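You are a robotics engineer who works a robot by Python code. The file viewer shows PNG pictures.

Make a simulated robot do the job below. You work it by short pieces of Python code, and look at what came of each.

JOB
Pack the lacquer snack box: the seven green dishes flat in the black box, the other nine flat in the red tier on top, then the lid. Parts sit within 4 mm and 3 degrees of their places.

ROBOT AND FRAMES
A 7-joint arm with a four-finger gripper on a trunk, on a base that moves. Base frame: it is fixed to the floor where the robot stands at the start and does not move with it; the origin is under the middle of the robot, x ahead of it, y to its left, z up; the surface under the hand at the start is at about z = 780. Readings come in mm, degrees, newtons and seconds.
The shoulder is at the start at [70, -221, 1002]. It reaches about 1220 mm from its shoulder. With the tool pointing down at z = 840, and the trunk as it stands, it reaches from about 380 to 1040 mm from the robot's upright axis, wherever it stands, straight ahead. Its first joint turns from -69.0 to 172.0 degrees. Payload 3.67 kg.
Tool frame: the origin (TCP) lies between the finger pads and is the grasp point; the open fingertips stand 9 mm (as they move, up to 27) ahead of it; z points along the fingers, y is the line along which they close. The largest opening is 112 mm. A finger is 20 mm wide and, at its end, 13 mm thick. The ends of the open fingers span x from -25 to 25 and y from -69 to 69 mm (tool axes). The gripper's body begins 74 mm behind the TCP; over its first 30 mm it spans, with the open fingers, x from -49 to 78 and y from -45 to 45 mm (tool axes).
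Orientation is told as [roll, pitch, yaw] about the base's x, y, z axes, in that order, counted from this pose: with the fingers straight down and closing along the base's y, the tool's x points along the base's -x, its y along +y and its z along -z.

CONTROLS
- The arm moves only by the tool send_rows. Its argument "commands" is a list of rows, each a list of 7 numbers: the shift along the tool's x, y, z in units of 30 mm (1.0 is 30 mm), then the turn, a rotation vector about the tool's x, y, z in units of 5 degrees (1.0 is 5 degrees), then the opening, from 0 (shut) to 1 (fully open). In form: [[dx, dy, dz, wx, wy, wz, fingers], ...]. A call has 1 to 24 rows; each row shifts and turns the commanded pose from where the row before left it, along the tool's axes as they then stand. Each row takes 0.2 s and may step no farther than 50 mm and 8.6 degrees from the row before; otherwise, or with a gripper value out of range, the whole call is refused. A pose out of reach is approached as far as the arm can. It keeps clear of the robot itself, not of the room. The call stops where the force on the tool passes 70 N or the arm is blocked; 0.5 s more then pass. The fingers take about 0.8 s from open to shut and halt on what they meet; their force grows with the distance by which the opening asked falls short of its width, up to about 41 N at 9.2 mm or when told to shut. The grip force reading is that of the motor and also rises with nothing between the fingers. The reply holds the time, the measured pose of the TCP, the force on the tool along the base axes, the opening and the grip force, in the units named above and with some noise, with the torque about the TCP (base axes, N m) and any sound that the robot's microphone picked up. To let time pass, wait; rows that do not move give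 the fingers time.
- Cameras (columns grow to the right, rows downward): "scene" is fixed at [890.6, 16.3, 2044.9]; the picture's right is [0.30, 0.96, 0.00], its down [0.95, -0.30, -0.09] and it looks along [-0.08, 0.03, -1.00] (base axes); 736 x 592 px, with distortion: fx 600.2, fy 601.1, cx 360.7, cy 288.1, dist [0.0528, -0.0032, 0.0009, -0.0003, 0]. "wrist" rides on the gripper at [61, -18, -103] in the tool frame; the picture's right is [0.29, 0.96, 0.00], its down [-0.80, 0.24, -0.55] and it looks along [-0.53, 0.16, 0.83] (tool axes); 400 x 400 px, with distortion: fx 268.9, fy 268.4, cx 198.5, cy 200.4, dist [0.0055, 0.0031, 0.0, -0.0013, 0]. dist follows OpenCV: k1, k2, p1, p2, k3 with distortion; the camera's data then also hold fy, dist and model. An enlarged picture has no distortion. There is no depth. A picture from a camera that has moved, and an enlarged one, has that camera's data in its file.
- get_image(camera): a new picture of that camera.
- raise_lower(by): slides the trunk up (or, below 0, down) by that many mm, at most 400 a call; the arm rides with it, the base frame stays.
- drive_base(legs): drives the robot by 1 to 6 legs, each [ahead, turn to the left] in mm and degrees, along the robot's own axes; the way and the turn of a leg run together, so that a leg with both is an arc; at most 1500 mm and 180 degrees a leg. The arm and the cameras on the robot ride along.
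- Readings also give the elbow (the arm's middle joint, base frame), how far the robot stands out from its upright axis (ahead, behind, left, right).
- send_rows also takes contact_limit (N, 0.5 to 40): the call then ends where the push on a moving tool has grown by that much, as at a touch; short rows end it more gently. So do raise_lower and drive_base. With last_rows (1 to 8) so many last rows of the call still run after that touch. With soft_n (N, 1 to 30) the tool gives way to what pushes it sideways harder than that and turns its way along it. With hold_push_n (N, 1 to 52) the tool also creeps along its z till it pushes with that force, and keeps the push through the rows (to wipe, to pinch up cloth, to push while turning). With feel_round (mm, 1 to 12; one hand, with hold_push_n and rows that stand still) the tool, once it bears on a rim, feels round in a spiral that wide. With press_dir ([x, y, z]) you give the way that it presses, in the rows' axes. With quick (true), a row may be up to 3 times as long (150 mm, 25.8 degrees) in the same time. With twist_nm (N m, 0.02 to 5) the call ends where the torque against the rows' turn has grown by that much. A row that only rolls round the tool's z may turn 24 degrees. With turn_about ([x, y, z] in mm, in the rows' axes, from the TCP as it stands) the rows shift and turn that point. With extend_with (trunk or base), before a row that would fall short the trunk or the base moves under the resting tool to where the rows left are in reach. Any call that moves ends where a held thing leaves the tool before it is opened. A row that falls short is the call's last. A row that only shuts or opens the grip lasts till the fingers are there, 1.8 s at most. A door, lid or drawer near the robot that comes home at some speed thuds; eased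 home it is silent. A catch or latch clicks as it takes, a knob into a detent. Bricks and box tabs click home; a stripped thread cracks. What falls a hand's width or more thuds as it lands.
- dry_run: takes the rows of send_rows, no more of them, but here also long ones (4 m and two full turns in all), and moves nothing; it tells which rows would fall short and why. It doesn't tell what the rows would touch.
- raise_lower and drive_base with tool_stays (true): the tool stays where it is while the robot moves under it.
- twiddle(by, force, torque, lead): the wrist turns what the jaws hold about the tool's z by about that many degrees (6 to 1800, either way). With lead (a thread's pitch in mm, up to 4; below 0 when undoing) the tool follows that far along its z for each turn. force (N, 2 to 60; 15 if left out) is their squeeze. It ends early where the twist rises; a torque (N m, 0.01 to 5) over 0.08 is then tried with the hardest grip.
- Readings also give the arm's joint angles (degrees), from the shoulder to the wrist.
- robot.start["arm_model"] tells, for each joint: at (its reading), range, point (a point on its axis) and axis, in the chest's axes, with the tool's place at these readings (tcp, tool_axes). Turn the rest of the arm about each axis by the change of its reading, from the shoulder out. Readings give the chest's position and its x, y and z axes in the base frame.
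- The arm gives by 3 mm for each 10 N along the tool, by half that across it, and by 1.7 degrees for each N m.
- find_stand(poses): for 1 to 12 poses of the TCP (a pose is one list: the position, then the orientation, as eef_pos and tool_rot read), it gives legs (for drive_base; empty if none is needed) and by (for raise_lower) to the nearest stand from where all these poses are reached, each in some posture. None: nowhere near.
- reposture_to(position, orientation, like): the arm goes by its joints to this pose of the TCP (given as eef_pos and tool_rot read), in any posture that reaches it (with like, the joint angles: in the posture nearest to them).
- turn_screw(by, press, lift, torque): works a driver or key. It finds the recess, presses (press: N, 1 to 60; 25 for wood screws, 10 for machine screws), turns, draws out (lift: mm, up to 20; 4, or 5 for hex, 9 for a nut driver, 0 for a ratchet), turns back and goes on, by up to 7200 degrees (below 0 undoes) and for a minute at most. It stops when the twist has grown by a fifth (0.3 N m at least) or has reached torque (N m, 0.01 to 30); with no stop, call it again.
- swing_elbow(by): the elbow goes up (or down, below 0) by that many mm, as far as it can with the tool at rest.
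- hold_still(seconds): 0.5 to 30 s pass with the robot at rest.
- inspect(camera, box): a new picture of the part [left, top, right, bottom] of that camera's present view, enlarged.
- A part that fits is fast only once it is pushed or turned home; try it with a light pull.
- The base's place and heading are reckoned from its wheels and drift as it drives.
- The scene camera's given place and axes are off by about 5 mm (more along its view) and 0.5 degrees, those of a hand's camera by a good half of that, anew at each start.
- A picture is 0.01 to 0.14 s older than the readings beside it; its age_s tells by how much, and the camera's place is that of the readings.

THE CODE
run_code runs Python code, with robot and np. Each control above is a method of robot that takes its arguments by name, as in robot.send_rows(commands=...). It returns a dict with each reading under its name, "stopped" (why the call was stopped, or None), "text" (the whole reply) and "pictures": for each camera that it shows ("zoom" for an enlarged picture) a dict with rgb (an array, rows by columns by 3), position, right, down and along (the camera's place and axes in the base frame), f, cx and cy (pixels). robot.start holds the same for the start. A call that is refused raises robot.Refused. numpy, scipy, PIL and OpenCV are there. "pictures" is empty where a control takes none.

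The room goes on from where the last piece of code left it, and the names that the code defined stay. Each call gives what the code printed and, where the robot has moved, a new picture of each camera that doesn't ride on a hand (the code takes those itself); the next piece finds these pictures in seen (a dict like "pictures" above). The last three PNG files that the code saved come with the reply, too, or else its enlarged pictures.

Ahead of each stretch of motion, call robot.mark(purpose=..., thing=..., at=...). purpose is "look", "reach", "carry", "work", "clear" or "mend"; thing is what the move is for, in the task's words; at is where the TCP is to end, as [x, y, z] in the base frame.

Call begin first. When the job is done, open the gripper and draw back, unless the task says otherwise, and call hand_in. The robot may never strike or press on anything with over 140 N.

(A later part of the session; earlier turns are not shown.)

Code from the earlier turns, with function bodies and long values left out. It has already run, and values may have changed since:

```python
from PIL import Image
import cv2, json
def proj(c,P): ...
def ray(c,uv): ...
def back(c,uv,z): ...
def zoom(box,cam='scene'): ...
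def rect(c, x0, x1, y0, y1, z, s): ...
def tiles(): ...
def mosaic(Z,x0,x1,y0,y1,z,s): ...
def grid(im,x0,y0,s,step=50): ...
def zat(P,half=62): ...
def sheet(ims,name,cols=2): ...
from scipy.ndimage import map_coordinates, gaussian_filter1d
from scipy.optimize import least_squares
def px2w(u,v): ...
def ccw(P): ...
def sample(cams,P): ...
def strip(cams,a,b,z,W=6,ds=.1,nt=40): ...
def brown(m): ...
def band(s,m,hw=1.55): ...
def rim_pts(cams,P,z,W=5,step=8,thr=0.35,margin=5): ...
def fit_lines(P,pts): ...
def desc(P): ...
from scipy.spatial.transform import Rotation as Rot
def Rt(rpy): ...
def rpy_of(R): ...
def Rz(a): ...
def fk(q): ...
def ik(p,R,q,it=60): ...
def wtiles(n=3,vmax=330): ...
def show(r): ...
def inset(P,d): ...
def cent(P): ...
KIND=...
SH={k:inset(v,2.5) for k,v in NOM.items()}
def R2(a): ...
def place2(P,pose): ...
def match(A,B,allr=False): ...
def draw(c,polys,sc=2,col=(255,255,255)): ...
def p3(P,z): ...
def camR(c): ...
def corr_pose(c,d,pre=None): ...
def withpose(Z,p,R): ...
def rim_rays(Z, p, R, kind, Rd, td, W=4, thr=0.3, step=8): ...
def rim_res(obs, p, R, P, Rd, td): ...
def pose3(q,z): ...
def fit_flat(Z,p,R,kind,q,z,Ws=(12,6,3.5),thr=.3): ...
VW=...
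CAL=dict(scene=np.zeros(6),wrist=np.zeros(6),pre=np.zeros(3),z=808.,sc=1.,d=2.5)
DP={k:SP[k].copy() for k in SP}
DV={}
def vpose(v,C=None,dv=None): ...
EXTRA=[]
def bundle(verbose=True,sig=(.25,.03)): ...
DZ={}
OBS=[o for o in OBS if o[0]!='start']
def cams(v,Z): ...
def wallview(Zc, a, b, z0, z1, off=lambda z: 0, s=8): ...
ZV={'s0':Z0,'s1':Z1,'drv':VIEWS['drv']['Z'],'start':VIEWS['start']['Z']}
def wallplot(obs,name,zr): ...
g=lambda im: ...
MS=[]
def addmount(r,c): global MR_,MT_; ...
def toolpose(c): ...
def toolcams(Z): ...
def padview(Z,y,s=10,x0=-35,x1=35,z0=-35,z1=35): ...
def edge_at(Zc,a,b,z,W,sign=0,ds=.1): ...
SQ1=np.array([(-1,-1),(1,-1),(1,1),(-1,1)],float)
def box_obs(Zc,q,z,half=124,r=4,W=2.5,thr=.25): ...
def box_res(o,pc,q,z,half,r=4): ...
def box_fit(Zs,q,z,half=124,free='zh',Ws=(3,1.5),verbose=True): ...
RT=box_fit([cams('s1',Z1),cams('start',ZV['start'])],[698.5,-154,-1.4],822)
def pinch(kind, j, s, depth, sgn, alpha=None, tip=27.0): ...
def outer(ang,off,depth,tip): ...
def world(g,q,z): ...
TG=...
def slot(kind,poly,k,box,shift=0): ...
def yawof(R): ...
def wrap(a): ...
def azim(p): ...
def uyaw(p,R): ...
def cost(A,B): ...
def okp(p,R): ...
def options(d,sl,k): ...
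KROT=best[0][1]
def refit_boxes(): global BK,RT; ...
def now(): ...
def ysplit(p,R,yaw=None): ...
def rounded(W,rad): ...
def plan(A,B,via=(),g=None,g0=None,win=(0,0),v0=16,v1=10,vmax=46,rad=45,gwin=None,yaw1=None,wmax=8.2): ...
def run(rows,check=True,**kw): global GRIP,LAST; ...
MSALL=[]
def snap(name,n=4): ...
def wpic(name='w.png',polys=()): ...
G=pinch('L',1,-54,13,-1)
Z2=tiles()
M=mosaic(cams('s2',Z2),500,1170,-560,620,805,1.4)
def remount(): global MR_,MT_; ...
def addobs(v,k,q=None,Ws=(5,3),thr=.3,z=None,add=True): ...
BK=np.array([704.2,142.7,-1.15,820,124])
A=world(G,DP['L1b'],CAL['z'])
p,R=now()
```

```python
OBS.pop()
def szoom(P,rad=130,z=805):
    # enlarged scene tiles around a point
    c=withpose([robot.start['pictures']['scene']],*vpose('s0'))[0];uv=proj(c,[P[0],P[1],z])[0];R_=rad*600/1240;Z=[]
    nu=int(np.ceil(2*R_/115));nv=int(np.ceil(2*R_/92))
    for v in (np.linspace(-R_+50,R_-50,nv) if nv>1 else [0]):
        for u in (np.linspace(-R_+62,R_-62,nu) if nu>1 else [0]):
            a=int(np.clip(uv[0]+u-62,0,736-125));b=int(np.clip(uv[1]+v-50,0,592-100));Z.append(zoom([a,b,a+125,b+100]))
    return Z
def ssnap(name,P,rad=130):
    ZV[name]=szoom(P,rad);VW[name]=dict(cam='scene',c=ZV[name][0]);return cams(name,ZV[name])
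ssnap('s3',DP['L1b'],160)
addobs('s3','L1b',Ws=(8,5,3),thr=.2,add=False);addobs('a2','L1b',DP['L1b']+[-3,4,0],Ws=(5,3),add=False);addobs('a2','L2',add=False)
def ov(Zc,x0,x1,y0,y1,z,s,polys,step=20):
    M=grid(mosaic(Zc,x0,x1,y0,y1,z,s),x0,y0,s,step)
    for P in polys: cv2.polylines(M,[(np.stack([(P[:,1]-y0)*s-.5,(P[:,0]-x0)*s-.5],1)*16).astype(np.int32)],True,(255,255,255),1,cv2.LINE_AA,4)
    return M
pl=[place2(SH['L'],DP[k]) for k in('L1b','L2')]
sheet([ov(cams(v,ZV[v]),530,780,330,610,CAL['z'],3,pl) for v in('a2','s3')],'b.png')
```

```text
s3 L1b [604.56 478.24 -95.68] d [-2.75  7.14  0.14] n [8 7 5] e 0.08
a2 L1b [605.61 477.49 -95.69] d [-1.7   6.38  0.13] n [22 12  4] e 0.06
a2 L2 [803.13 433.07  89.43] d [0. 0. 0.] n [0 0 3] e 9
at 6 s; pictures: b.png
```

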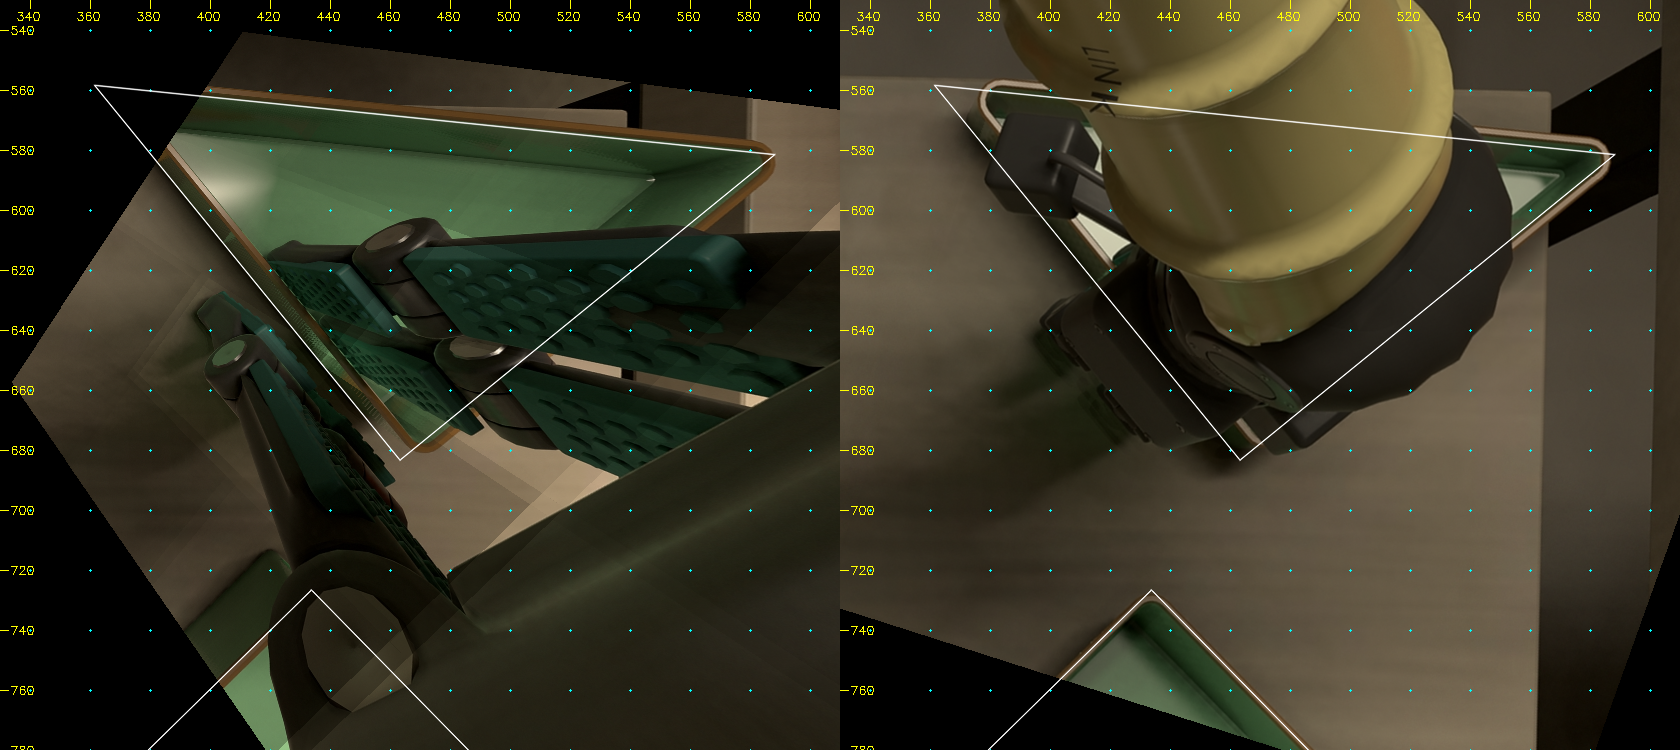

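```python
DP['L1c']=np.array([605,478,-95.68]);addobs('s3','L1c',thr=.2);addobs('a2','L1c')
A=world(G,DP['L1c'],CAL['z']);p,R=now();e=R.T@(A[0]-p);print(e)
robot.mark(purpose='reach',thing='large green triangle dish',at=A[0].round().tolist())
r=run([[0,e[1]/30,1/30,0,0,0,16/112],[0,0,0,0,0,0,0],[0,0,0,0,0,0,0]])
def fit6(Z,kind,Rd,td,Ws=(5,3,2.5),thr=.3,extra=None,pr=(.03,.05)):
    p,R=corr_pose(Z[0],CAL['wrist'])
    for W in Ws:
        O=[(rim_rays(Z,p,R,kind,Rd,td,W=W,thr=thr,step=6),p,R)]
        if extra is not None:
            ps,Rs=corr_pose(extra[0],CAL['scene']);O.append((rim_rays(extra,ps,Rs,kind,Rd,td,W=W,thr=.2,step=6),ps,Rs))
        O=[o for o in O if len(o[0])]
        def un(x): return Rot.from_rotvec(np.radians(x[3:])).as_matrix()@Rd,td+x[:3]
        s=least_squares(lambda x:np.r_[np.concatenate([rim_res(o,a,b,SH[kind],*un(x)) for o,a,b in O]),pr[0]*x[:3],pr[1]*x[3:]],np.zeros(6),loss='cauchy',f_scale=max(.15,W/10))
        Rd,td=un(s.x)
    sd=.1*np.sqrt(np.diag(np.linalg.inv(s.jac.T@s.jac)))
    print('  fit6',td.round(2),Rot.from_matrix(Rd).as_euler('ZYX',degrees=True).round(2),[np.bincount(o[0][:,0].astype(int)).tolist() for o in O],'res',np.median(np.abs(s.fun[:-6])).round(2),'sd',sd.round(2))
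    return Rd,td
snap('g1');Zs=szoom(DP['L1c'],160)
Rd,td=fit6(ZV['g1'],'L',*pose3(DP['L1c'],CAL['z']),Ws=(7,4,3));fit6(ZV['g1'],'L',Rd,td,extra=Zs)
wpic('w.png',[p3(SH['L'],0)@Rd.T+td])
```

```text
s3 L1c [604.56 478.24 -95.68] d [-0.44  0.24  0.  ] n [8 7 5] e 0.08
a2 L1c [605.61 477.49 -95.69] d [ 0.61 -0.51 -0.01] n [22 12  4] e 0.06
[-1.80871358  7.38087324  2.49393765]
{'stopped': None, 'time': 8.0, 'eef_pos': [640.7, 434.7, 819.5], 'tool_rot': [8.7, 0.3, 39.4], 'force': [0.7, -0.2, 0.8], 'torque': [-0.08, 0.0, 0.01], 'width': 3.7, 'grip_force': 38.1, 'joint angles': [144.4, -0.9, 16.9, 110.0, -0.7, -33.5, 14.5]}
  tool [639.41 433.78 820.23] [ 8.64  0.3  39.41]
  fit6 [613.9  480.62 815.38] [-90.19 -10.11 -14.19] [[30, 12, 5]] res 0.07 sd [0.27 0.08 0.4  0.29 0.4  0.1 ]
  fit6 [609.25 480.83 808.86] [-92.88  -4.89  -7.14] [[29, 9, 5], [0, 9, 5]] res 0.06 sd [0.25 0.07 0.31 0.25 0.39 0.11]
at 8 s; pictures: scene, w.png
```

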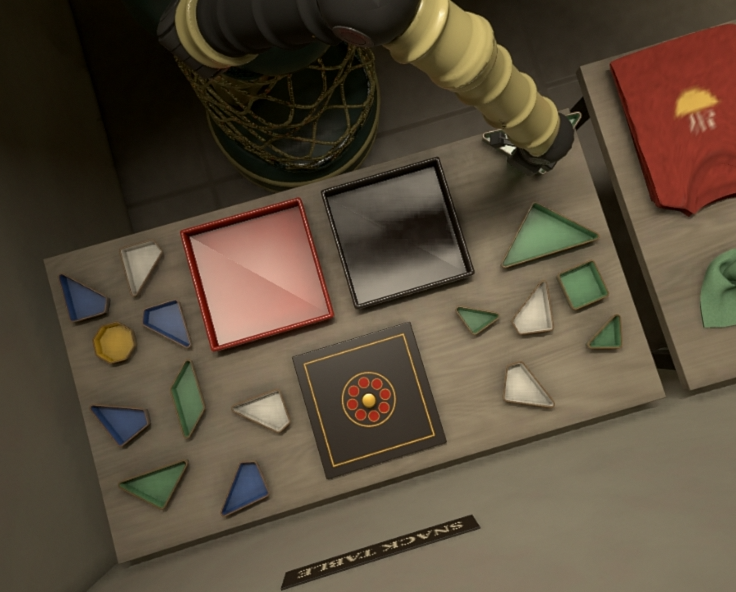

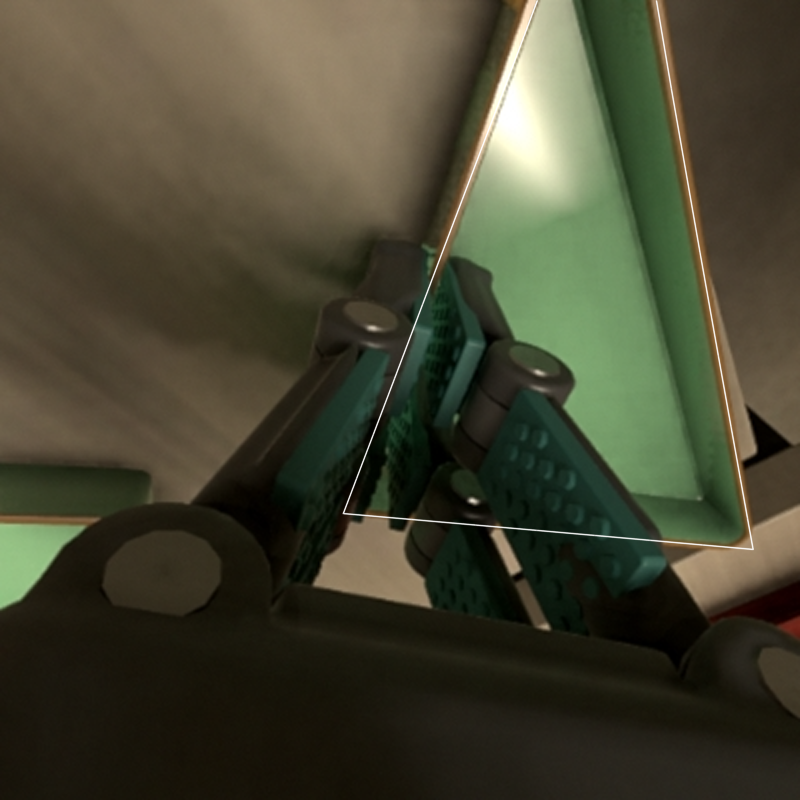

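```python
def band(s,m,hw=1.55):
    B=brown(m); ds=s[1]-s[0]
    g=gaussian_filter1d(B,0.25/ds,order=1)/ds
    k=int(round(hw/ds)); sc=np.full(len(s),-9.)
    sc[k:-k]=g[:-2*k]-g[2*k:]
    sc=gaussian_filter1d(np.where(np.isfinite(sc),np.maximum(sc,-1),-1),0.25/ds)
    i=int(np.argmax(sc))
    if not k<i<len(s)-k-1:return 0,0
    w=int(.7/ds);a0=max(i-k-w,0);b0=i+k-w
    ia=a0+np.argmax(g[a0:i-k+w+1]);ib=b0+np.argmin(g[b0:i+k+w+1])
    inner=B[i-int(.9/ds):i+int(.9/ds)+1]
    if inner.min()<.45*inner.max() or inner.max()<.4:return 0,0
    return (s[ia]+s[ib])/2,min(sc[i],2.2*min(g[ia],-g[ib]))
def fit6(Z,kind,Rd,td,Ws=(5,3.5,3),thr=.25,extra=None,pr=(.03,.05),pad=None,quiet=False):
    p,R=corr_pose(Z[0],CAL['wrist']);pt,Rtl=toolpose(Z[0])
    for W in Ws:
        O=[(rim_rays(Z,p,R,kind,Rd,td,W=W,thr=thr,step=6),p,R)]
        if extra is not None:
            ps,Rs=corr_pose(extra[0],CAL['scene']);O.append((rim_rays(extra,ps,Rs,kind,Rd,td,W=W,thr=.2,step=6),ps,Rs))
        O=[o for o in O if len(o[0])]
        def un(x): return Rot.from_rotvec(np.radians(x[3:])).as_matrix()@Rd,td+x[:3]
        def padres(x):
            if pad is None:return []
            a,b=un(x);Q=pad[0]+np.array([[-20],[20]])*pad[1][:,0]+pad[1][:,2]*(27-pad[2])
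            return .5*((Q@a.T+b-pt)@Rtl[:,1])
        s=least_squares(lambda x:np.r_[np.concatenate([rim_res(o,a,b,SH[kind],*un(x)) for o,a,b in O]),padres(x),pr[0]*x[:3],pr[1]*x[3:]],np.zeros(6),loss='cauchy',f_scale=max(.15,W/10))
        pres=padres(s.x);Rd,td=un(s.x)
    sd=.1*np.sqrt(np.diag(np.linalg.inv(s.jac.T@s.jac)))
    if not quiet: print('  fit6',td.round(2),'yaw',round(np.degrees(np.arctan2(Rd[1,0],Rd[0,0])),2),'tilt',np.degrees(Rd[:2,2]).round(2),[np.bincount(o[0][:,0].astype(int)).tolist() for o in O],'res',np.median(np.abs(s.fun[:-6])).round(2),'pad',np.round(np.array(pres)*2,2),'sd',sd.round(2))
    return Rd,td
fit6(ZV['g1'],'L',*pose3(DP['L1c'],CAL['z']),extra=Zs)
fit6(ZV['g1'],'L',*pose3(DP['L1c'],CAL['z']),pad=(*G,13))
Rd,td=fit6(ZV['g1'],'L',*pose3(DP['L1c'],CAL['z']),extra=Zs,pad=(*G,13))
def dishview(Zc,kind,Rd,td,s=4,m=14):
    Zl=withpose(Zc,Rd.T@(Zc[0]['position']-td),Rd.T@camR(Zc[0]));P=SH[kind]
    lo=np.floor(P.min(0)-m);hi=np.ceil(P.max(0)+m)
    M=mosaic(Zl,lo[0],hi[0],lo[1],hi[1],0,s)
    cv2.polylines(M,[(np.stack([(P[:,1]-lo[1])*s-.5,(P[:,0]-lo[0])*s-.5],1)*16).astype(np.int32)],True,(255,255,255),1,cv2.LINE_AA,4);return M
def wc(Z): return withpose(Z,*corr_pose(Z[0],CAL['wrist']))
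def scn(Z): return withpose(Z,*corr_pose(Z[0],CAL['scene']))
sheet([dishview(wc(ZV['g1']),'L',Rd,td),dishview(scn(Zs),'L',Rd,td)],'a.png')
```

```text
fit6 [603.12 477.76 803.57] yaw -96.18 tilt [-3.3 -1.3] [[28, 3, 5], [1, 0, 1]] res 0.07 pad [] sd [0.31 0.15 0.61 0.36 0.33 0.19]
  fit6 [607.27 480.05 806.74] yaw -94.06 tilt [4.06 2.31] [[29, 4, 7]] res 0.06 pad [ 0.23 -0.34] sd [0.69 0.32 0.66 0.65 1.21 0.32]
  fit6 [609.03 480.87 808.49] yaw -93.06 tilt [7.14 4.16] [[29, 2, 5], [0, 0, 1]] res 0.06 pad [ 0.06 -0.75] sd [0.54 0.19 0.62 0.54 0.9  0.23]
at 8 s; pictures: a.png
```

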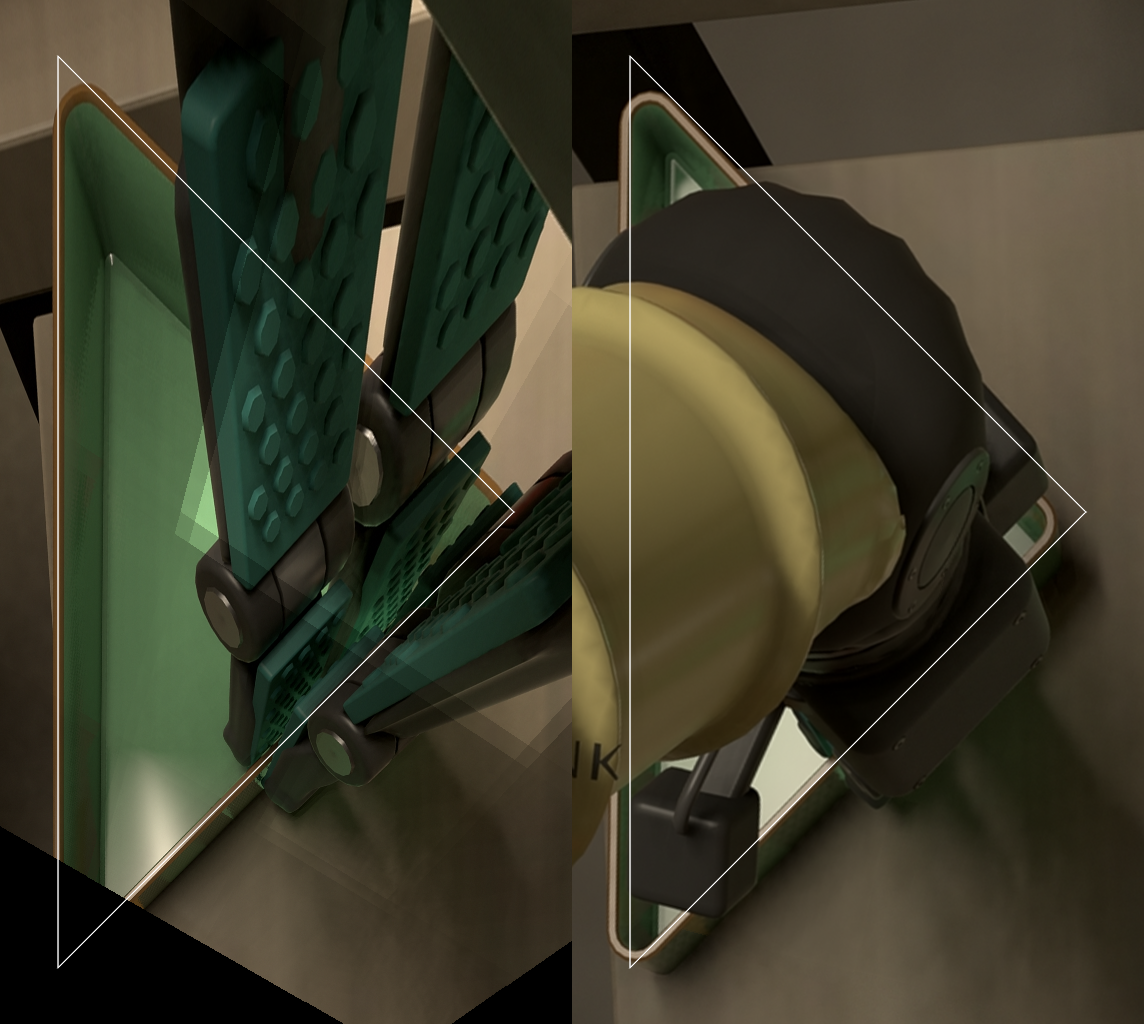

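```python
FALL=True
def rim_pts(cams,P,z,W=5,step=8,thr=0.35,margin=5):
    out=[];n=len(P);pc=cams[0]['position']
    for j in range(n):
        a,b=P[j],P[(j+1)%n];L=np.linalg.norm(b-a);t=(b-a)/L;nn=np.array([t[1],-t[0]])
        tan=(a-pc[:2])@nn/(pc[2]-z);k=np.hypot(1,tan)
        def cut(i):
            u=P[(i-1)%n]-P[i%n];v=P[(i+1)%n]-P[i%n];ang=np.arccos(u@v/np.linalg.norm(u)/np.linalg.norm(v))
            return 5.5/np.tan(ang/2)+1
        l0,l1=cut(j),L-cut(j+1);m=max(2,int((l1-l0)/step));e=np.linspace(l0,l1,m+1)
        for i in range(m):
            s,I=strip(cams,a+t*e[i],a+t*e[i+1],z,W=W+.8,nt=14)
            if np.isnan(I).any():continue
            mm=I.mean(0);o,sc=band(s,mm,1.55*k)
            if sc<=thr and FALL:
                A=np.log((mm[:,0]+2)/(mm[:,1]+2));g=gaussian_filter1d(A,3,order=1)*10;g[:8]=0;g[-22:]=0;ii=int(np.argmax(g))
                if g[ii]>.15 and A[ii-8]<-.03 and A[ii+8:ii+21].min()>.09 and mm[ii+8:ii+21].sum(1).max()>250:
                    lum=np.abs(gaussian_filter1d(mm[:,0],2,order=1));i2=ii-4+int(np.argmax(lum[ii-4:ii+9]))
                    o,sc=(s[ii]+s[i2])/2+1.5*k,thr+.01
            if sc>thr: out.append((j,*(a+t*(e[i]+e[i+1])/2+nn*o),sc))
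    return np.array(out)
Rd,td=fit6(ZV['g1'],'L',*pose3(DP['L1c'],CAL['z']),extra=Zs)
Rd,td=fit6(ZV['g1'],'L',Rd,td,extra=Zs,pad=(*G,13))
sheet([dishview(wc(ZV['g1']),'L',Rd,td),dishview(scn(Zs),'L',Rd,td)],'a.png')
```

```text
fit6 [602.88 477.75 803.11] yaw -96.38 tilt [-3.4  -1.68] [[29, 4, 4], [10, 0, 1]] res 0.07 pad [] sd [0.09 0.16 0.27 0.12 0.33 0.05]
  fit6 [603.   477.64 803.37] yaw -96.33 tilt [-3.31 -1.56] [[29, 4, 4], [10, 0, 1]] res 0.06 pad [0.44 0.56] sd [0.1  0.19 0.3  0.12 0.4  0.05]
at 8 s; pictures: a.png
```

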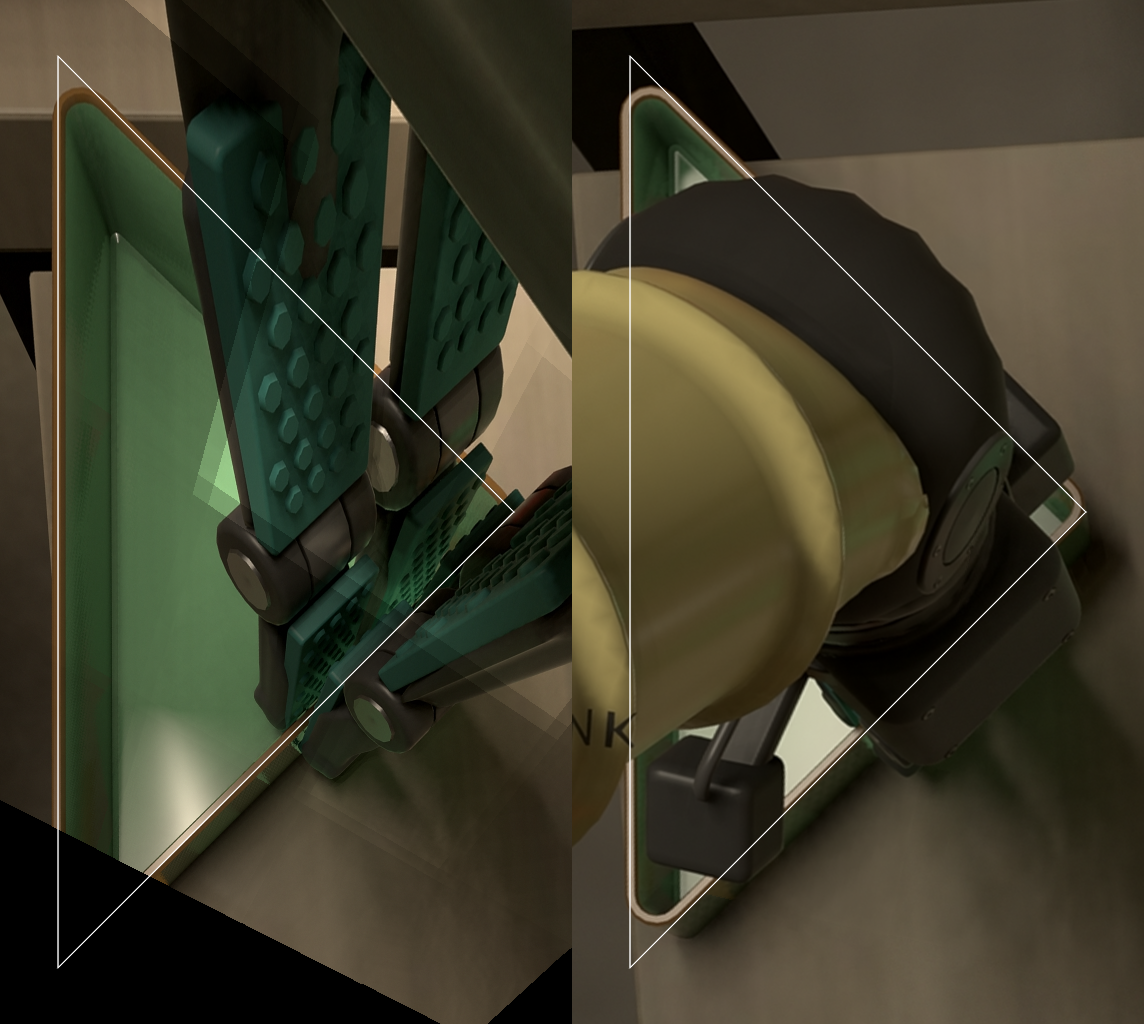

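```python
addobs('g1','L1d',DP['L1c'],add=False)
ZB=CAL['z']+6
tq=slot('L',TG['LA'],KROT,BK,0);B=world(G,tq,ZB);print(tq,B[0])
cur=now();pre=(B[0]+[0,0,60],B[1])
robot.mark(purpose='carry',thing='large green triangle dish',at=B[0].round().tolist())
r=run(plan(cur,pre,via=[cur[0]+[0,0,85],pre[0]+[0,0,15]],win=(35,10),v0=12,rad=40))
snap('p1');ssnap('sp1',BK,175)
def held(g,Z):
    p,R=toolpose(Z[0]);Rd=R@g[1].T;return Rd,p-Rd@g[0]
Rd,td=held(G,ZV['p1']);print(td)
wpic('w.png',[p3(SH['L'],0)@Rd.T+td,p3(place2(SQ1*124,BK),BK[3])])
sheet([dishview(wc(ZV['p1']),'L',Rd,td),dishview(scn(ZV['sp1']),'L',Rd,td)],'a.png')
```

```text
g1 L1d [604.75 479.07 -95.39] d [0. 0. 0.] n [21  3  3] e 0.05
[705.93659418 221.64392535 178.70834424] [665.36883758 182.77040974 824.11429991]
{'stopped': None, 'time': 11.4, 'eef_pos': [666.3, 183.3, 883.0], 'tool_rot': [8.8, 0.1, -46.3], 'force': [0.4, 0.5, -2.2], 'torque': [-0.11, 0.07, 0.0], 'width': 3.7, 'grip_force': 37.2, 'joint angles': [164.5, -7.4, -8.0, 134.6, 26.8, -24.6, 56.4]}
  tool [666.16 185.36 883.39] [ 8.620e+00  4.000e-02 -4.629e+01]
[706.70362928 224.22608499 869.4702982 ]
at 11 s; pictures: scene, w.png, a.png
```

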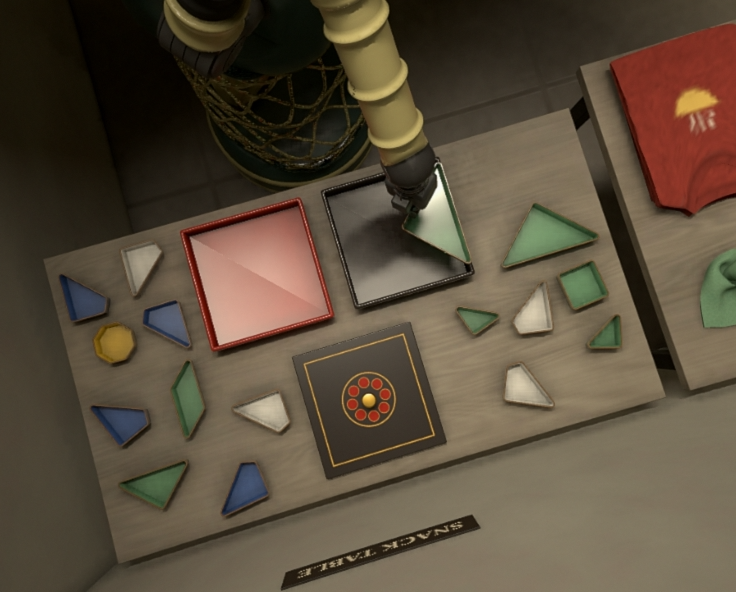

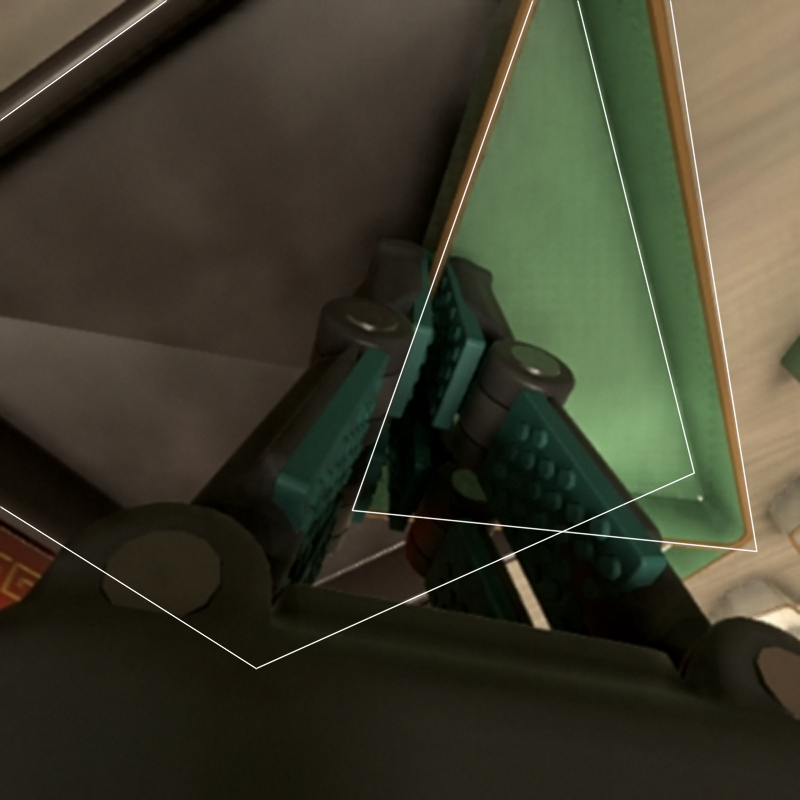

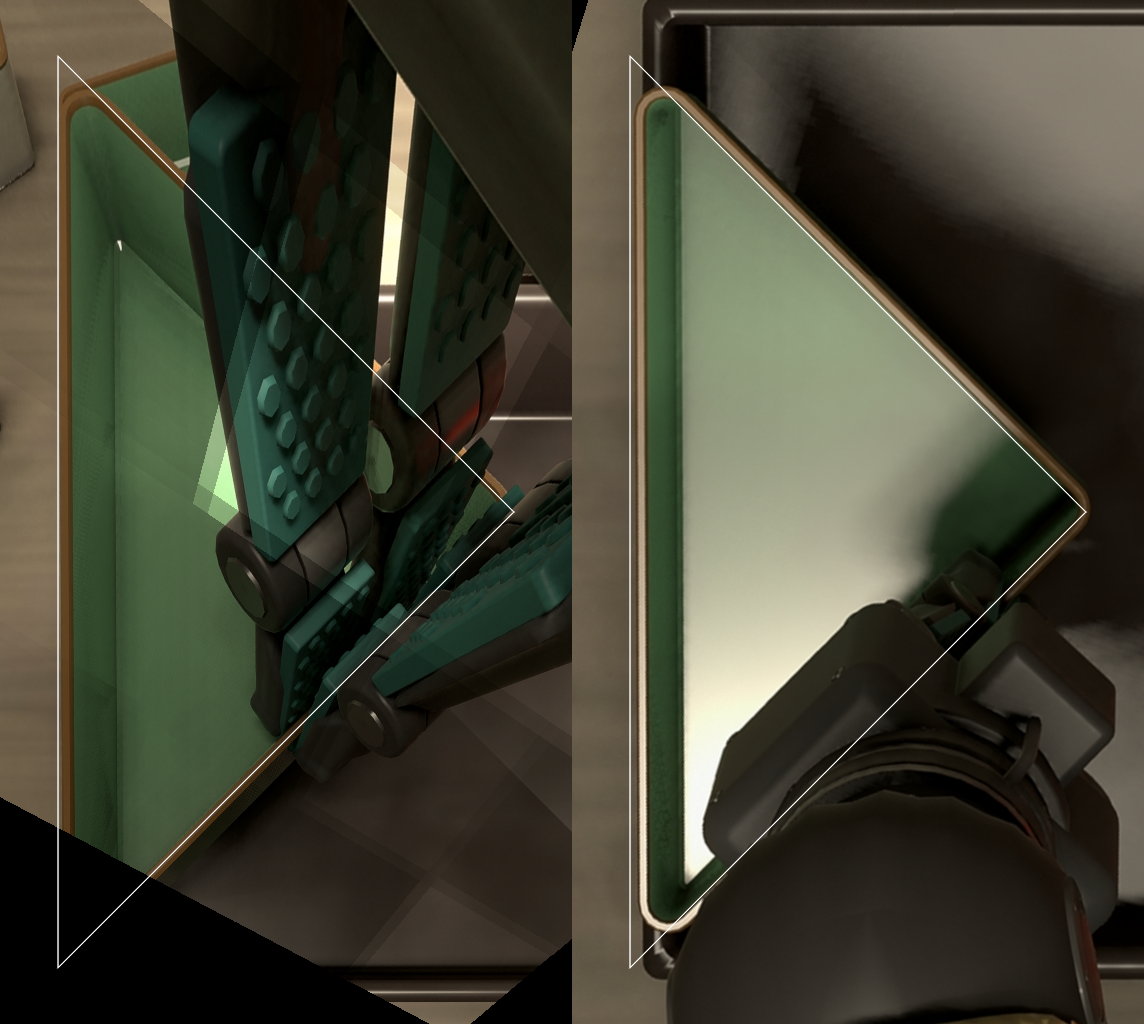

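```python
from scipy.sparse import lil_matrix
BX={'BK':BK[:4].copy(),'RT':RT[:4].copy()};BOBS=[];HP={};HOBS=[]
def addbox(v,k,W=2.5,skip=(),add=True,q=None):
    Zc=cams(v,ZV[v]);q=BX[k] if q is None else q
    o,pc=box_obs(Zc,q[:3],q[3],124,W=W)
    if len(o)==0:print(v,k,'none');return
    o=o[~np.isin(o[:,0],skip)];r=box_res(o,pc,q[:3],q[3],124)
    print(v,k,[(j,int((o[:,0]==j).sum()),np.round(np.percentile(r[o[:,0]==j],[20,50,80]),2).tolist()) for j in range(4) if (o[:,0]==j).any()])
    o[:,2:]=o[:,2:]@camR(Zc[0])
    if add:BOBS.append((v,k,o))
def h6(x): return Rot.from_rotvec(np.radians([x[3],x[4],0])).as_matrix()@Rz(x[5]),x[:3]
def to6(Rd,td):
    n=Rd[:,2];rv=np.degrees(np.cross([0,0,1.],n));rv*=np.arcsin(min(1,np.linalg.norm(n[:2])))/max(np.linalg.norm(n[:2]),1e-9)
    Q=Rot.from_rotvec(np.radians(rv)).as_matrix().T@Rd;return np.r_[td,rv[:2],np.degrees(np.arctan2(Q[1,0],Q[0,0]))]
def addheld(vs,name,Rd,td,W=3):
    HP[name]=to6(Rd,td)
    for v in vs:
        o=rim_rays(ZV[v],*vpose(v),KIND[name[:2]],Rd,td,W=W,thr=.25);HOBS.append((v,name,o))
def bundle(verbose=True,sig=(.25,.03)):
    keys=sorted({k for _,k,_o in OBS});used={o[0] for o in OBS+BOBS+HOBS};wv=[v for v in VW if VW[v]['cam']=='wrist' and v in used]
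    blocks=[('C',n,np.atleast_1d(CAL[n])) for n in('scene','wrist','pre','z')]+[('D',k,DP[k]) for k in keys]+[('B',k,BX[k]) for k in BX]+[('H',k,HP[k]) for k in HP]+[('V',v,DV.get(v,np.zeros(6))) for v in wv]
    idx={};o=0
    for t,k,x in blocks: idx[t,k]=np.arange(o,o+len(x));o+=len(x)
    x0=np.concatenate([b[2] for b in blocks]).astype(float)
    def un(x):
        C={n:x[idx['C',n]] for n in('scene','wrist','pre')};C['z']=x[idx['C','z']][0];C['sc']=1;C['d']=2.5;return C
    def vdep(v): return list(idx['C',VW[v]['cam']])+(list(idx['V',v]) if ('V',v) in idx else [])+(list(idx['C','pre']) if VW[v].get('pre') else [])
    def parts(x):
        C=un(x);vp={v:vpose(v,C,x[idx['V',v]] if ('V',v) in idx else None) for v in used}
        rs=[rim_res(o,*vp[v],SH[KIND[k[:2]]],*pose3(x[idx['D',k]],C['z']+DZ.get(k,0))) for v,k,o in OBS]
        for v,k,o in BOBS:
            q=x[idx['B',k]];p,R=vp[v];rs.append(box_res(np.c_[o[:,:2],o[:,2:]@R.T],p,q[:3],q[3],124)*.6)
        rs+=[rim_res(o,*vp[v],SH[KIND[k[:2]]],*h6(x[idx['H',k]])) for v,k,o in HOBS]
        return C,rs
    def f(x):
        C,rs=parts(x);r=np.concatenate(rs)/.12;r=np.sign(r)*np.sqrt(2*np.log1p(r*r/2))*.5
        pri=[C['scene']/[6,6,8,.5,.5,.5],C['wrist']/[3,3,3,.3,.3,.3],C['pre']/[4,4,.8],EXTRA[0](C)]
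        return np.r_[r,np.concatenate(pri),np.concatenate([x[idx['V',v]]/([sig[0]]*3+[sig[1]]*3) for v in wv]),1e-3*(x-x0)]
    n=len(f(x0));S=lil_matrix((n,len(x0)),dtype=int);o=0
    for t,L in(('D',OBS),('B',BOBS),('H',HOBS)):
        for v,k,ob in L:
            S[o:o+len(ob),vdep(v)+list(idx[t,k])+list(idx['C','z'])]=1;o+=len(ob)
    S[o:o+18,:15]=1;o+=18
    for v in wv: S[o:o+6,list(idx['V',v])]=1;o+=6
    S[o+np.arange(len(x0)),np.arange(len(x0))]=1
    from scipy.optimize._numdiff import approx_derivative,group_columns
    S=S.tocsr();grp=group_columns(S)
    s=least_squares(f,x0,jac=lambda x:approx_derivative(f,x,method='2-point',abs_step=1e-5,sparsity=(S,grp)).toarray(),x_scale='jac',max_nfev=40)
    x=s.x;CAL.update(un(x))
    for (t,k),i in idx.items():
        if t!='C':{'D':DP,'B':BX,'H':HP,'V':DV}[t][k]=x[i].copy()
    sd=np.sqrt(np.diag(np.linalg.inv(s.jac.T@s.jac)))
    print({k:np.round(CAL[k],2).tolist() for k in('scene','wrist','pre','z')},'cam in tool',(MT_+MR_@CAL['wrist'][:3]).round(2),{k:v.round(2).tolist() for k,v in BX.items()})
    if verbose:
        print('sd',sd[:16].round(2),sd[idx['B','BK']].round(2))
        print({v:DV[v].round(2).tolist() for v in wv});print({k:v.round(2).tolist() for k,v in HP.items()})
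        print([(v,k,round(float(np.median(np.abs(r))),2)) for (v,k,o),r in zip(OBS+BOBS+HOBS,parts(x)[1]) if v not in('s0','s1') or k in BX])
remount()
addbox('s0','BK',skip=(0,));addbox('drv','BK');addbox('s1','RT');addbox('start','RT');addbox('sp1','BK',skip=(0,));addbox('p1','BK',W=4)
Rd,td=fit6(ZV['p1'],'L',Rd,td,extra=ZV['sp1'],Ws=(5,3.5,3))
addheld(['p1','sp1'],'L1h',Rd,td)
for k in('W3','S1','L2'): addobs('p1',k)
bundle()
```

```text
mount [  59.85  -18.68 -103.24] [0.87 0.95 1.02] 6
s0 BK [(1, 15, [-0.39, -0.38, -0.32]), (2, 15, [-0.46, -0.45, -0.44]), (3, 15, [0.95, 0.96, 0.97])]
drv BK [(1, 11, [-0.48, -0.44, -0.23]), (2, 15, [-0.48, -0.45, -0.44])]
s1 RT [(0, 15, [0.6, 0.62, 0.66]), (1, 15, [0.25, 0.37, 0.41]), (2, 15, [0.66, 0.76, 0.8]), (3, 15, [0.33, 0.38, 0.41])]
start RT [(0, 6, [0.71, 0.72, 0.74]), (1, 15, [0.44, 0.46, 0.49]), (3, 14, [-2.45, -2.45, -2.45])]
sp1 BK [(1, 15, [-0.48, -0.45, -0.44]), (2, 15, [-1.31, -1.0, -0.68]), (3, 8, [1.02, 1.03, 1.03])]
p1 BK [(0, 1, [1.57, 1.57, 1.57]), (1, 2, [0.02, 0.58, 1.13]), (3, 1, [0.01, 0.01, 0.01])]
  fit6 [707.97 220.89 873.21] yaw 179.09 tilt [0.22 1.72] [[26, 8], [21, 2, 17]] res 0.08 pad [] sd [0.05 0.06 0.17 0.13 0.13 0.05]
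p1 W3 [946.04 361.65  79.4 ] d [0. 0. 0.] n [] e 9
p1 S1 [ 921.18  242.76 -117.66] d [0. 0. 0.] n [2] e 9
p1 L2 [803.13 433.07  89.43] d [0. 0. 0.] n [] e 9
{'scene': [-15.24, 4.61, 2.89, -0.12, 0.09, 0.65], 'wrist': [-1.69, -2.52, -1.82, 0.24, -0.09, 0.03], 'pre': [0.64, 2.79, -1.06], 'z': 804.1} cam in tool [  62.34  -21.19 -103.36] {'BK': [703.73, 140.28, -1.46, 819.75], 'RT': [697.05, -155.33, -1.81, 821.84]}
sd [0.99 1.21 0.93 0.05 0.03 0.1  0.37 0.59 0.75 0.03 0.06 0.09 1.03 0.75
 0.05 0.89] [0.47 0.37 0.11 0.92]
{'drv': [0.08, 0.03, 0.01, 0.01, -0.03, 0.0], 'start': [0.0, 0.01, -0.29, 0.01, 0.04, -0.0], 'a1': [0.37, -0.25, 0.39, 0.01, -0.02, -0.01], 'a2': [-0.39, 0.19, -0.04, -0.0, 0.01, 0.01], 'p1': [-0.06, 0.04, -0.07, 0.0, 0.0, 0.0]}
{'L1h': [708.05, 220.33, 871.6, -0.64, -0.1, 178.81]}
[('drv', 'L1', 0.06), ('drv', 'L2', 0.06), ('drv', 'SQ', 0.04), ('drv', 'W3', 0.07), ('drv', 'S1', 0.05), ('start', 'W1', 0.03), ('start', 'B2', 0.06), ('start', 'PA', 0.13), ('start', 'W2', 0.02), ('a1', 'L1b', 0.08), ('s2', 'L1b', 0.02), ('a1', 'L2', 0.04), ('s3', 'L1c', 0.07), ('a2', 'L1c', 0.06), ('s0', 'BK', 0.03), ('drv', 'BK', 0.04), ('s1', 'RT', 0.05), ('start', 'RT', 0.06), ('sp1', 'BK', 0.04), ('p1', 'BK', 0.17), ('p1', 'L1h', 0.04), ('sp1', 'L1h', 0.03)]
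at 11 s; pictures: none, as the robot has not moved
```

```python
CMD=None;TRK=[]
_run=run
def run(rows,**kw):
    global CMD
    if CMD is None: CMD=now()
    p,R=CMD
    for r_ in rows:
        p=p+R@np.array(r_[:3])*30;R=R@Rot.from_rotvec(np.radians(np.array(r_[3:6])*5)).as_matrix()
    r=_run(rows,**kw);a=toolpose(r['c'])
    if r['stopped']: CMD=a
    else:
        CMD=(p,R);e=np.r_[a[0]-p,np.degrees(Rot.from_matrix(a[1]@R.T).as_rotvec())];TRK.append((a,e));print('  actual-cmd',e.round(2))
    return r
def retarget(tool,dish,q,z):
    Rd,td=dish;Rn,tn=pose3(q,z);D=Rn@Rd.T
    return D@(tool[0]-td)+tn,D@tool[1]
ZB=CAL['z']+6
tq=slot('L',TG['LA'],KROT,BX['BK'],0);print(tq)
cur=now();B=retarget(cur,h6(HP['L1h']),tq,ZB+17);print(B[0]-cur[0])
r=run(plan(cur,B,via=[B[0]+[0,0,25]],win=(0,15),v0=12,v1=6))
snap('p2');ssnap('sp2',BX['BK'],175)
Rd,td=fit6(ZV['p2'],'L',*pose3(tq,ZB+17),extra=ZV['sp2'],Ws=(3.5,3))
addbox('sp2','BK',skip=(0,),add=False);addbox('p2','BK',add=False)
wpic('w.png',[p3(SH['L'],0)@Rd.T+td,p3(place2(SQ1*124,BX['BK']),BX['BK'][3])])
```

```text
[705.77098365 220.25448519 178.5375024 ]
[-2.43228557e+00 -2.19404986e-03 -4.48206069e+01]
{'stopped': None, 'time': 12.7, 'eef_pos': [665.0, 183.4, 836.7], 'tool_rot': [9.2, 0.5, -46.7], 'force': [-0.7, 0.0, -2.2], 'torque': [-0.06, 0.06, 0.0], 'width': 3.7, 'grip_force': 37.2, 'joint angles': [159.7, -4.3, -6.4, 136.0, 28.4, -17.2, 55.2]}
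  tool [664.57 185.68 836.61] [  8.95   0.59 -46.69]
  actual-cmd [ 0.34  0.91 -1.45 -0.04  0.05 -0.12]
  fit6 [706.61 220.35 827.  ] yaw 177.82 tilt [-1.77 -0.14] [[20, 8, 2], [8, 0, 13]] res 0.09 pad [] sd [0.06 0.06 0.13 0.1  0.15 0.05]
sp2 BK [(1, 15, [-0.01, 0.0, 0.02]), (2, 15, [-0.05, -0.04, -0.03]), (3, 9, [0.06, 0.06, 0.06])]
p2 BK [(2, 13, [0.66, 0.71, 0.75])]
at 13 s; pictures: scene, w.png
```

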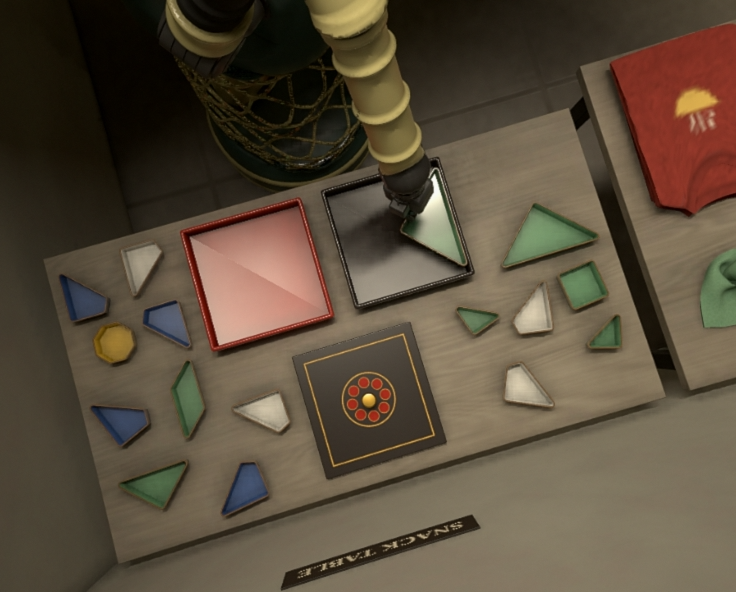

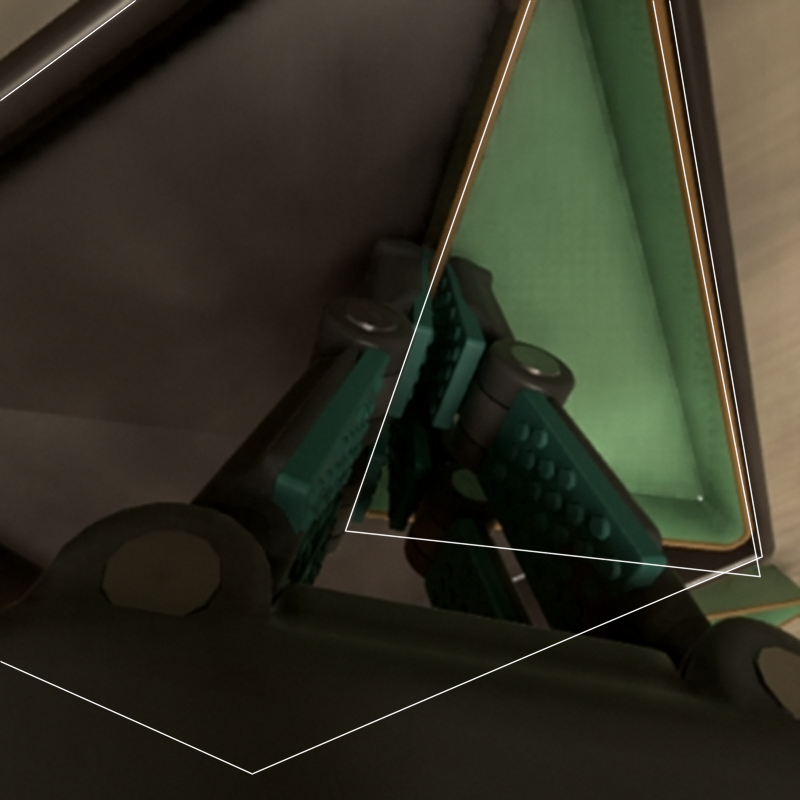

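```python
def inhand(tool,dish):  # grip g (tool pose in the dish frame)
    Rd,td=dish;return Rd.T@(tool[0]-td),Rd.T@tool[1]
def dish_of(tool,g): Rd=tool[1]@g[1].T;return Rd,tool[0]-Rd@g[0]
def fit_hand(Z,kind,g,sig=(2,.4,.6,1.0,.35,.25),Ws=(4,3)):
    # wrist camera only; changes of the dish in tool axes, about the pinch point
    tool=toolpose(Z[0]);p,R=corr_pose(Z[0],CAL['wrist']);Rd0,td0=dish_of(tool,g);c=tool[0]+tool[1][:,2]*18;x=np.zeros(6)
    def un(x):
        D=Rot.from_rotvec(tool[1]@np.radians(x[3:])).as_matrix();return D@Rd0,c+D@(td0-c)+tool[1]@x[:3]
    for W in Ws:
        o=rim_rays(Z,p,R,kind,*un(x),W=W,thr=.25,step=6)
        def f(x):
            r=rim_res(o,p,R,SH[kind],*un(x))/(.15*W/3);return np.r_[np.sign(r)*np.sqrt(2*np.log1p(r*r/2))*.6,x/sig]
        x=least_squares(f,x).x
    r=rim_res(o,p,R,SH[kind],*un(x));print('  in hand',x.round(2),[(j,int((o[:,0]==j).sum()),round(float(np.median(r[o[:,0]==j])),2)) for j in range(8) if (o[:,0]==j).any()])
    return inhand(tool,un(x))
def fit_scene(Zs,kind,dish,Ws=(4,3),sig=(1.5,1.5,.4)):
    p,R=corr_pose(Zs[0],CAL['scene']);x=np.zeros(3)
    un=lambda x:(Rz(x[2])@dish[0],dish[1]+[x[0],x[1],0])
    for W in Ws:
        o=rim_rays(Zs,p,R,kind,*un(x),W=W,thr=.2,step=6)
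        if len(o)<3: print('  scene: nothing seen');return dish
        def f(x):
            r=rim_res(o,p,R,SH[kind],*un(x))/(.15*W/3);return np.r_[np.sign(r)*np.sqrt(2*np.log1p(r*r/2))*.6,x/sig]
        x=least_squares(f,x).x
    r=rim_res(o,p,R,SH[kind],*un(x));print('  scene shift',x.round(2),[(j,int((o[:,0]==j).sum()),round(float(np.median(r[o[:,0]==j])),2)) for j in range(8) if (o[:,0]==j).any()])
    return un(x)
GH=inhand(toolpose(ZV['p1'][0]),h6(HP['L1h']))
for v in('g1','p1','p2'):
    g_=fit_hand(ZV[v],'L',GH);print(to6(*dish_of(toolpose(ZV[v][0]),g_)).round(2))
D=fit_scene(ZV['sp2'],'L',dish_of(toolpose(ZV['p2'][0]),g_));print(to6(*D).round(2),tq)
sheet([dishview(wc(ZV['p2']),'L',*D),dishview(scn(ZV['sp2']),'L',*D)],'a.png')
```

```text
in hand [-0.11  0.02 -0.28 -0.03 -0.01  0.05] [(0, 28, -0.01), (1, 3, 0.01), (2, 1, -0.89)]
[ 6.0778e+02  4.7823e+02  8.0875e+02 -7.0000e-02 -4.1000e-01 -9.5550e+01]
  in hand [-0.08  0.05 -0.02  0.07  0.    0.01] [(0, 26, 0.0), (1, 8, 0.01)]
[ 7.0816e+02  2.2030e+02  8.7156e+02 -6.9000e-01 -4.0000e-02  1.7880e+02]
  in hand [-1.17  0.17 -0.31 -1.17 -0.07  0.04] [(0, 20, -0.01), (1, 8, 0.0), (2, 2, -0.03)]
[ 7.0699e+02  2.2016e+02  8.2697e+02  7.2000e-01 -8.5000e-01  1.7836e+02]
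  scene shift [-1.02 -0.08 -0.22] [(0, 8, 0.01), (2, 13, -0.01)]
[ 7.0597e+02  2.2008e+02  8.2697e+02  7.2000e-01 -8.5000e-01  1.7814e+02] [705.77098365 220.25448519 178.5375024 ]
at 13 s; pictures: a.png
```

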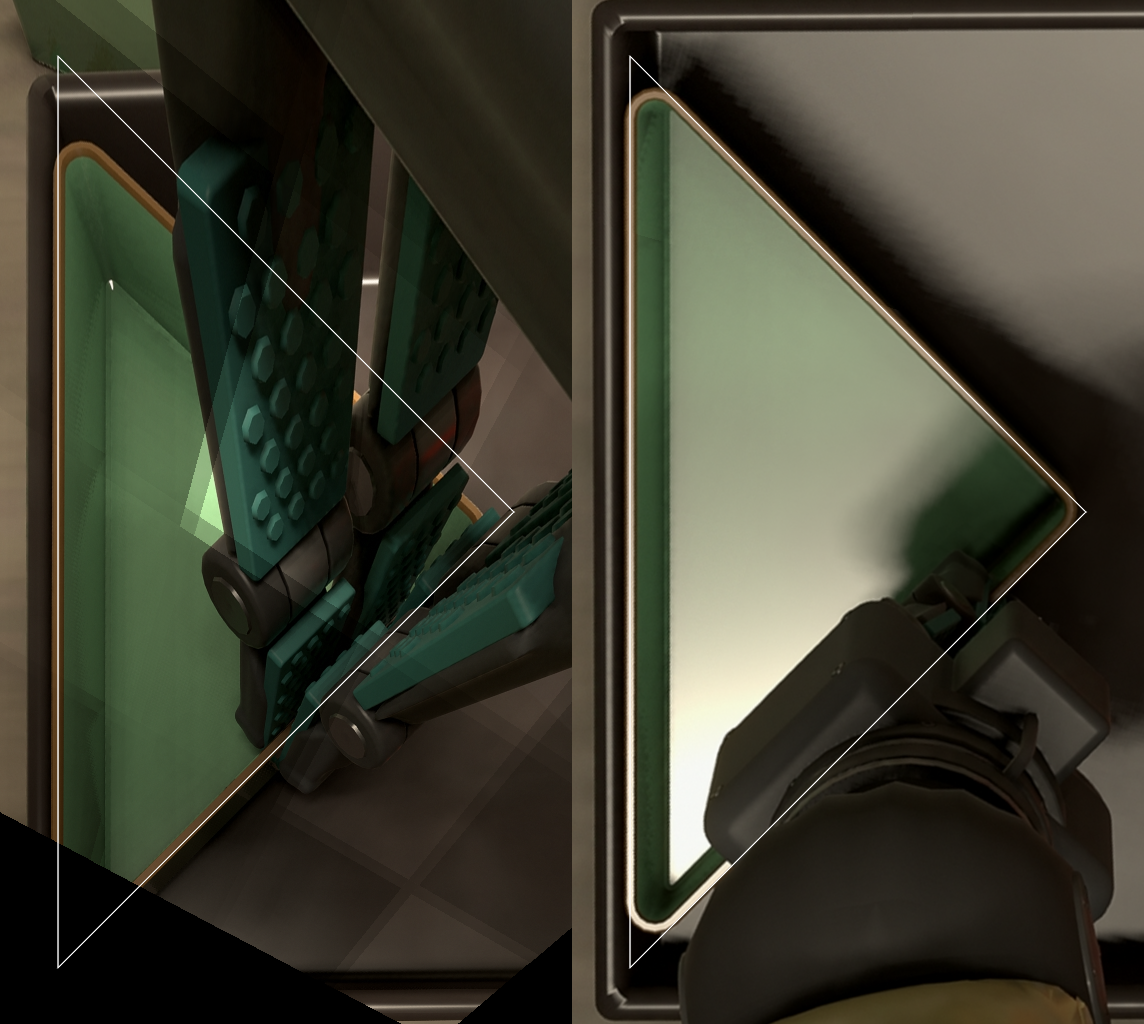

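```python
def rel(Z,Rd,td,tool0):  # show the dish pose of one view in another, fixed to the tool
    return dish_of(toolpose(Z[0]),inhand(tool0,(Rd,td)))
q=fit_flat(ZV['g1'],*corr_pose(ZV['g1'][0],CAL['wrist']),'L',DP['L1c'],CAL['z'],Ws=(4,3),thr=.25)[0];print(q,DP['L1c'])
t0=toolpose(ZV['g1'][0]);G0=inhand(t0,pose3(q,CAL['z']))
print((G[1].T@(G0[0]-G[0])).round(2),np.degrees(Rot.from_matrix(G[1].T@G0[1]).as_rotvec()).round(2))
sheet([dishview(wc(ZV[v]),'L',*dish_of(toolpose(ZV[v][0]),G0),s=4.5,m=8) for v in('g1','p1','p2')],'a.png',3)
sheet([dishview(scn(Z),'L',*dish_of(toolpose(ZV[v][0]),G0),s=4.5,m=8) for v,Z in(('g1',Zs),('p1',ZV['sp1']),('p2',ZV['sp2']))],'b.png',3)
```

```text
[605.54176099 478.28254085 -95.54918813] [606.06706693 477.26301476 -95.85975758]
[ 1.43  0.52 -1.72] [0.04 0.31 0.1 ]
at 13 s; pictures: a.png, b.png
```

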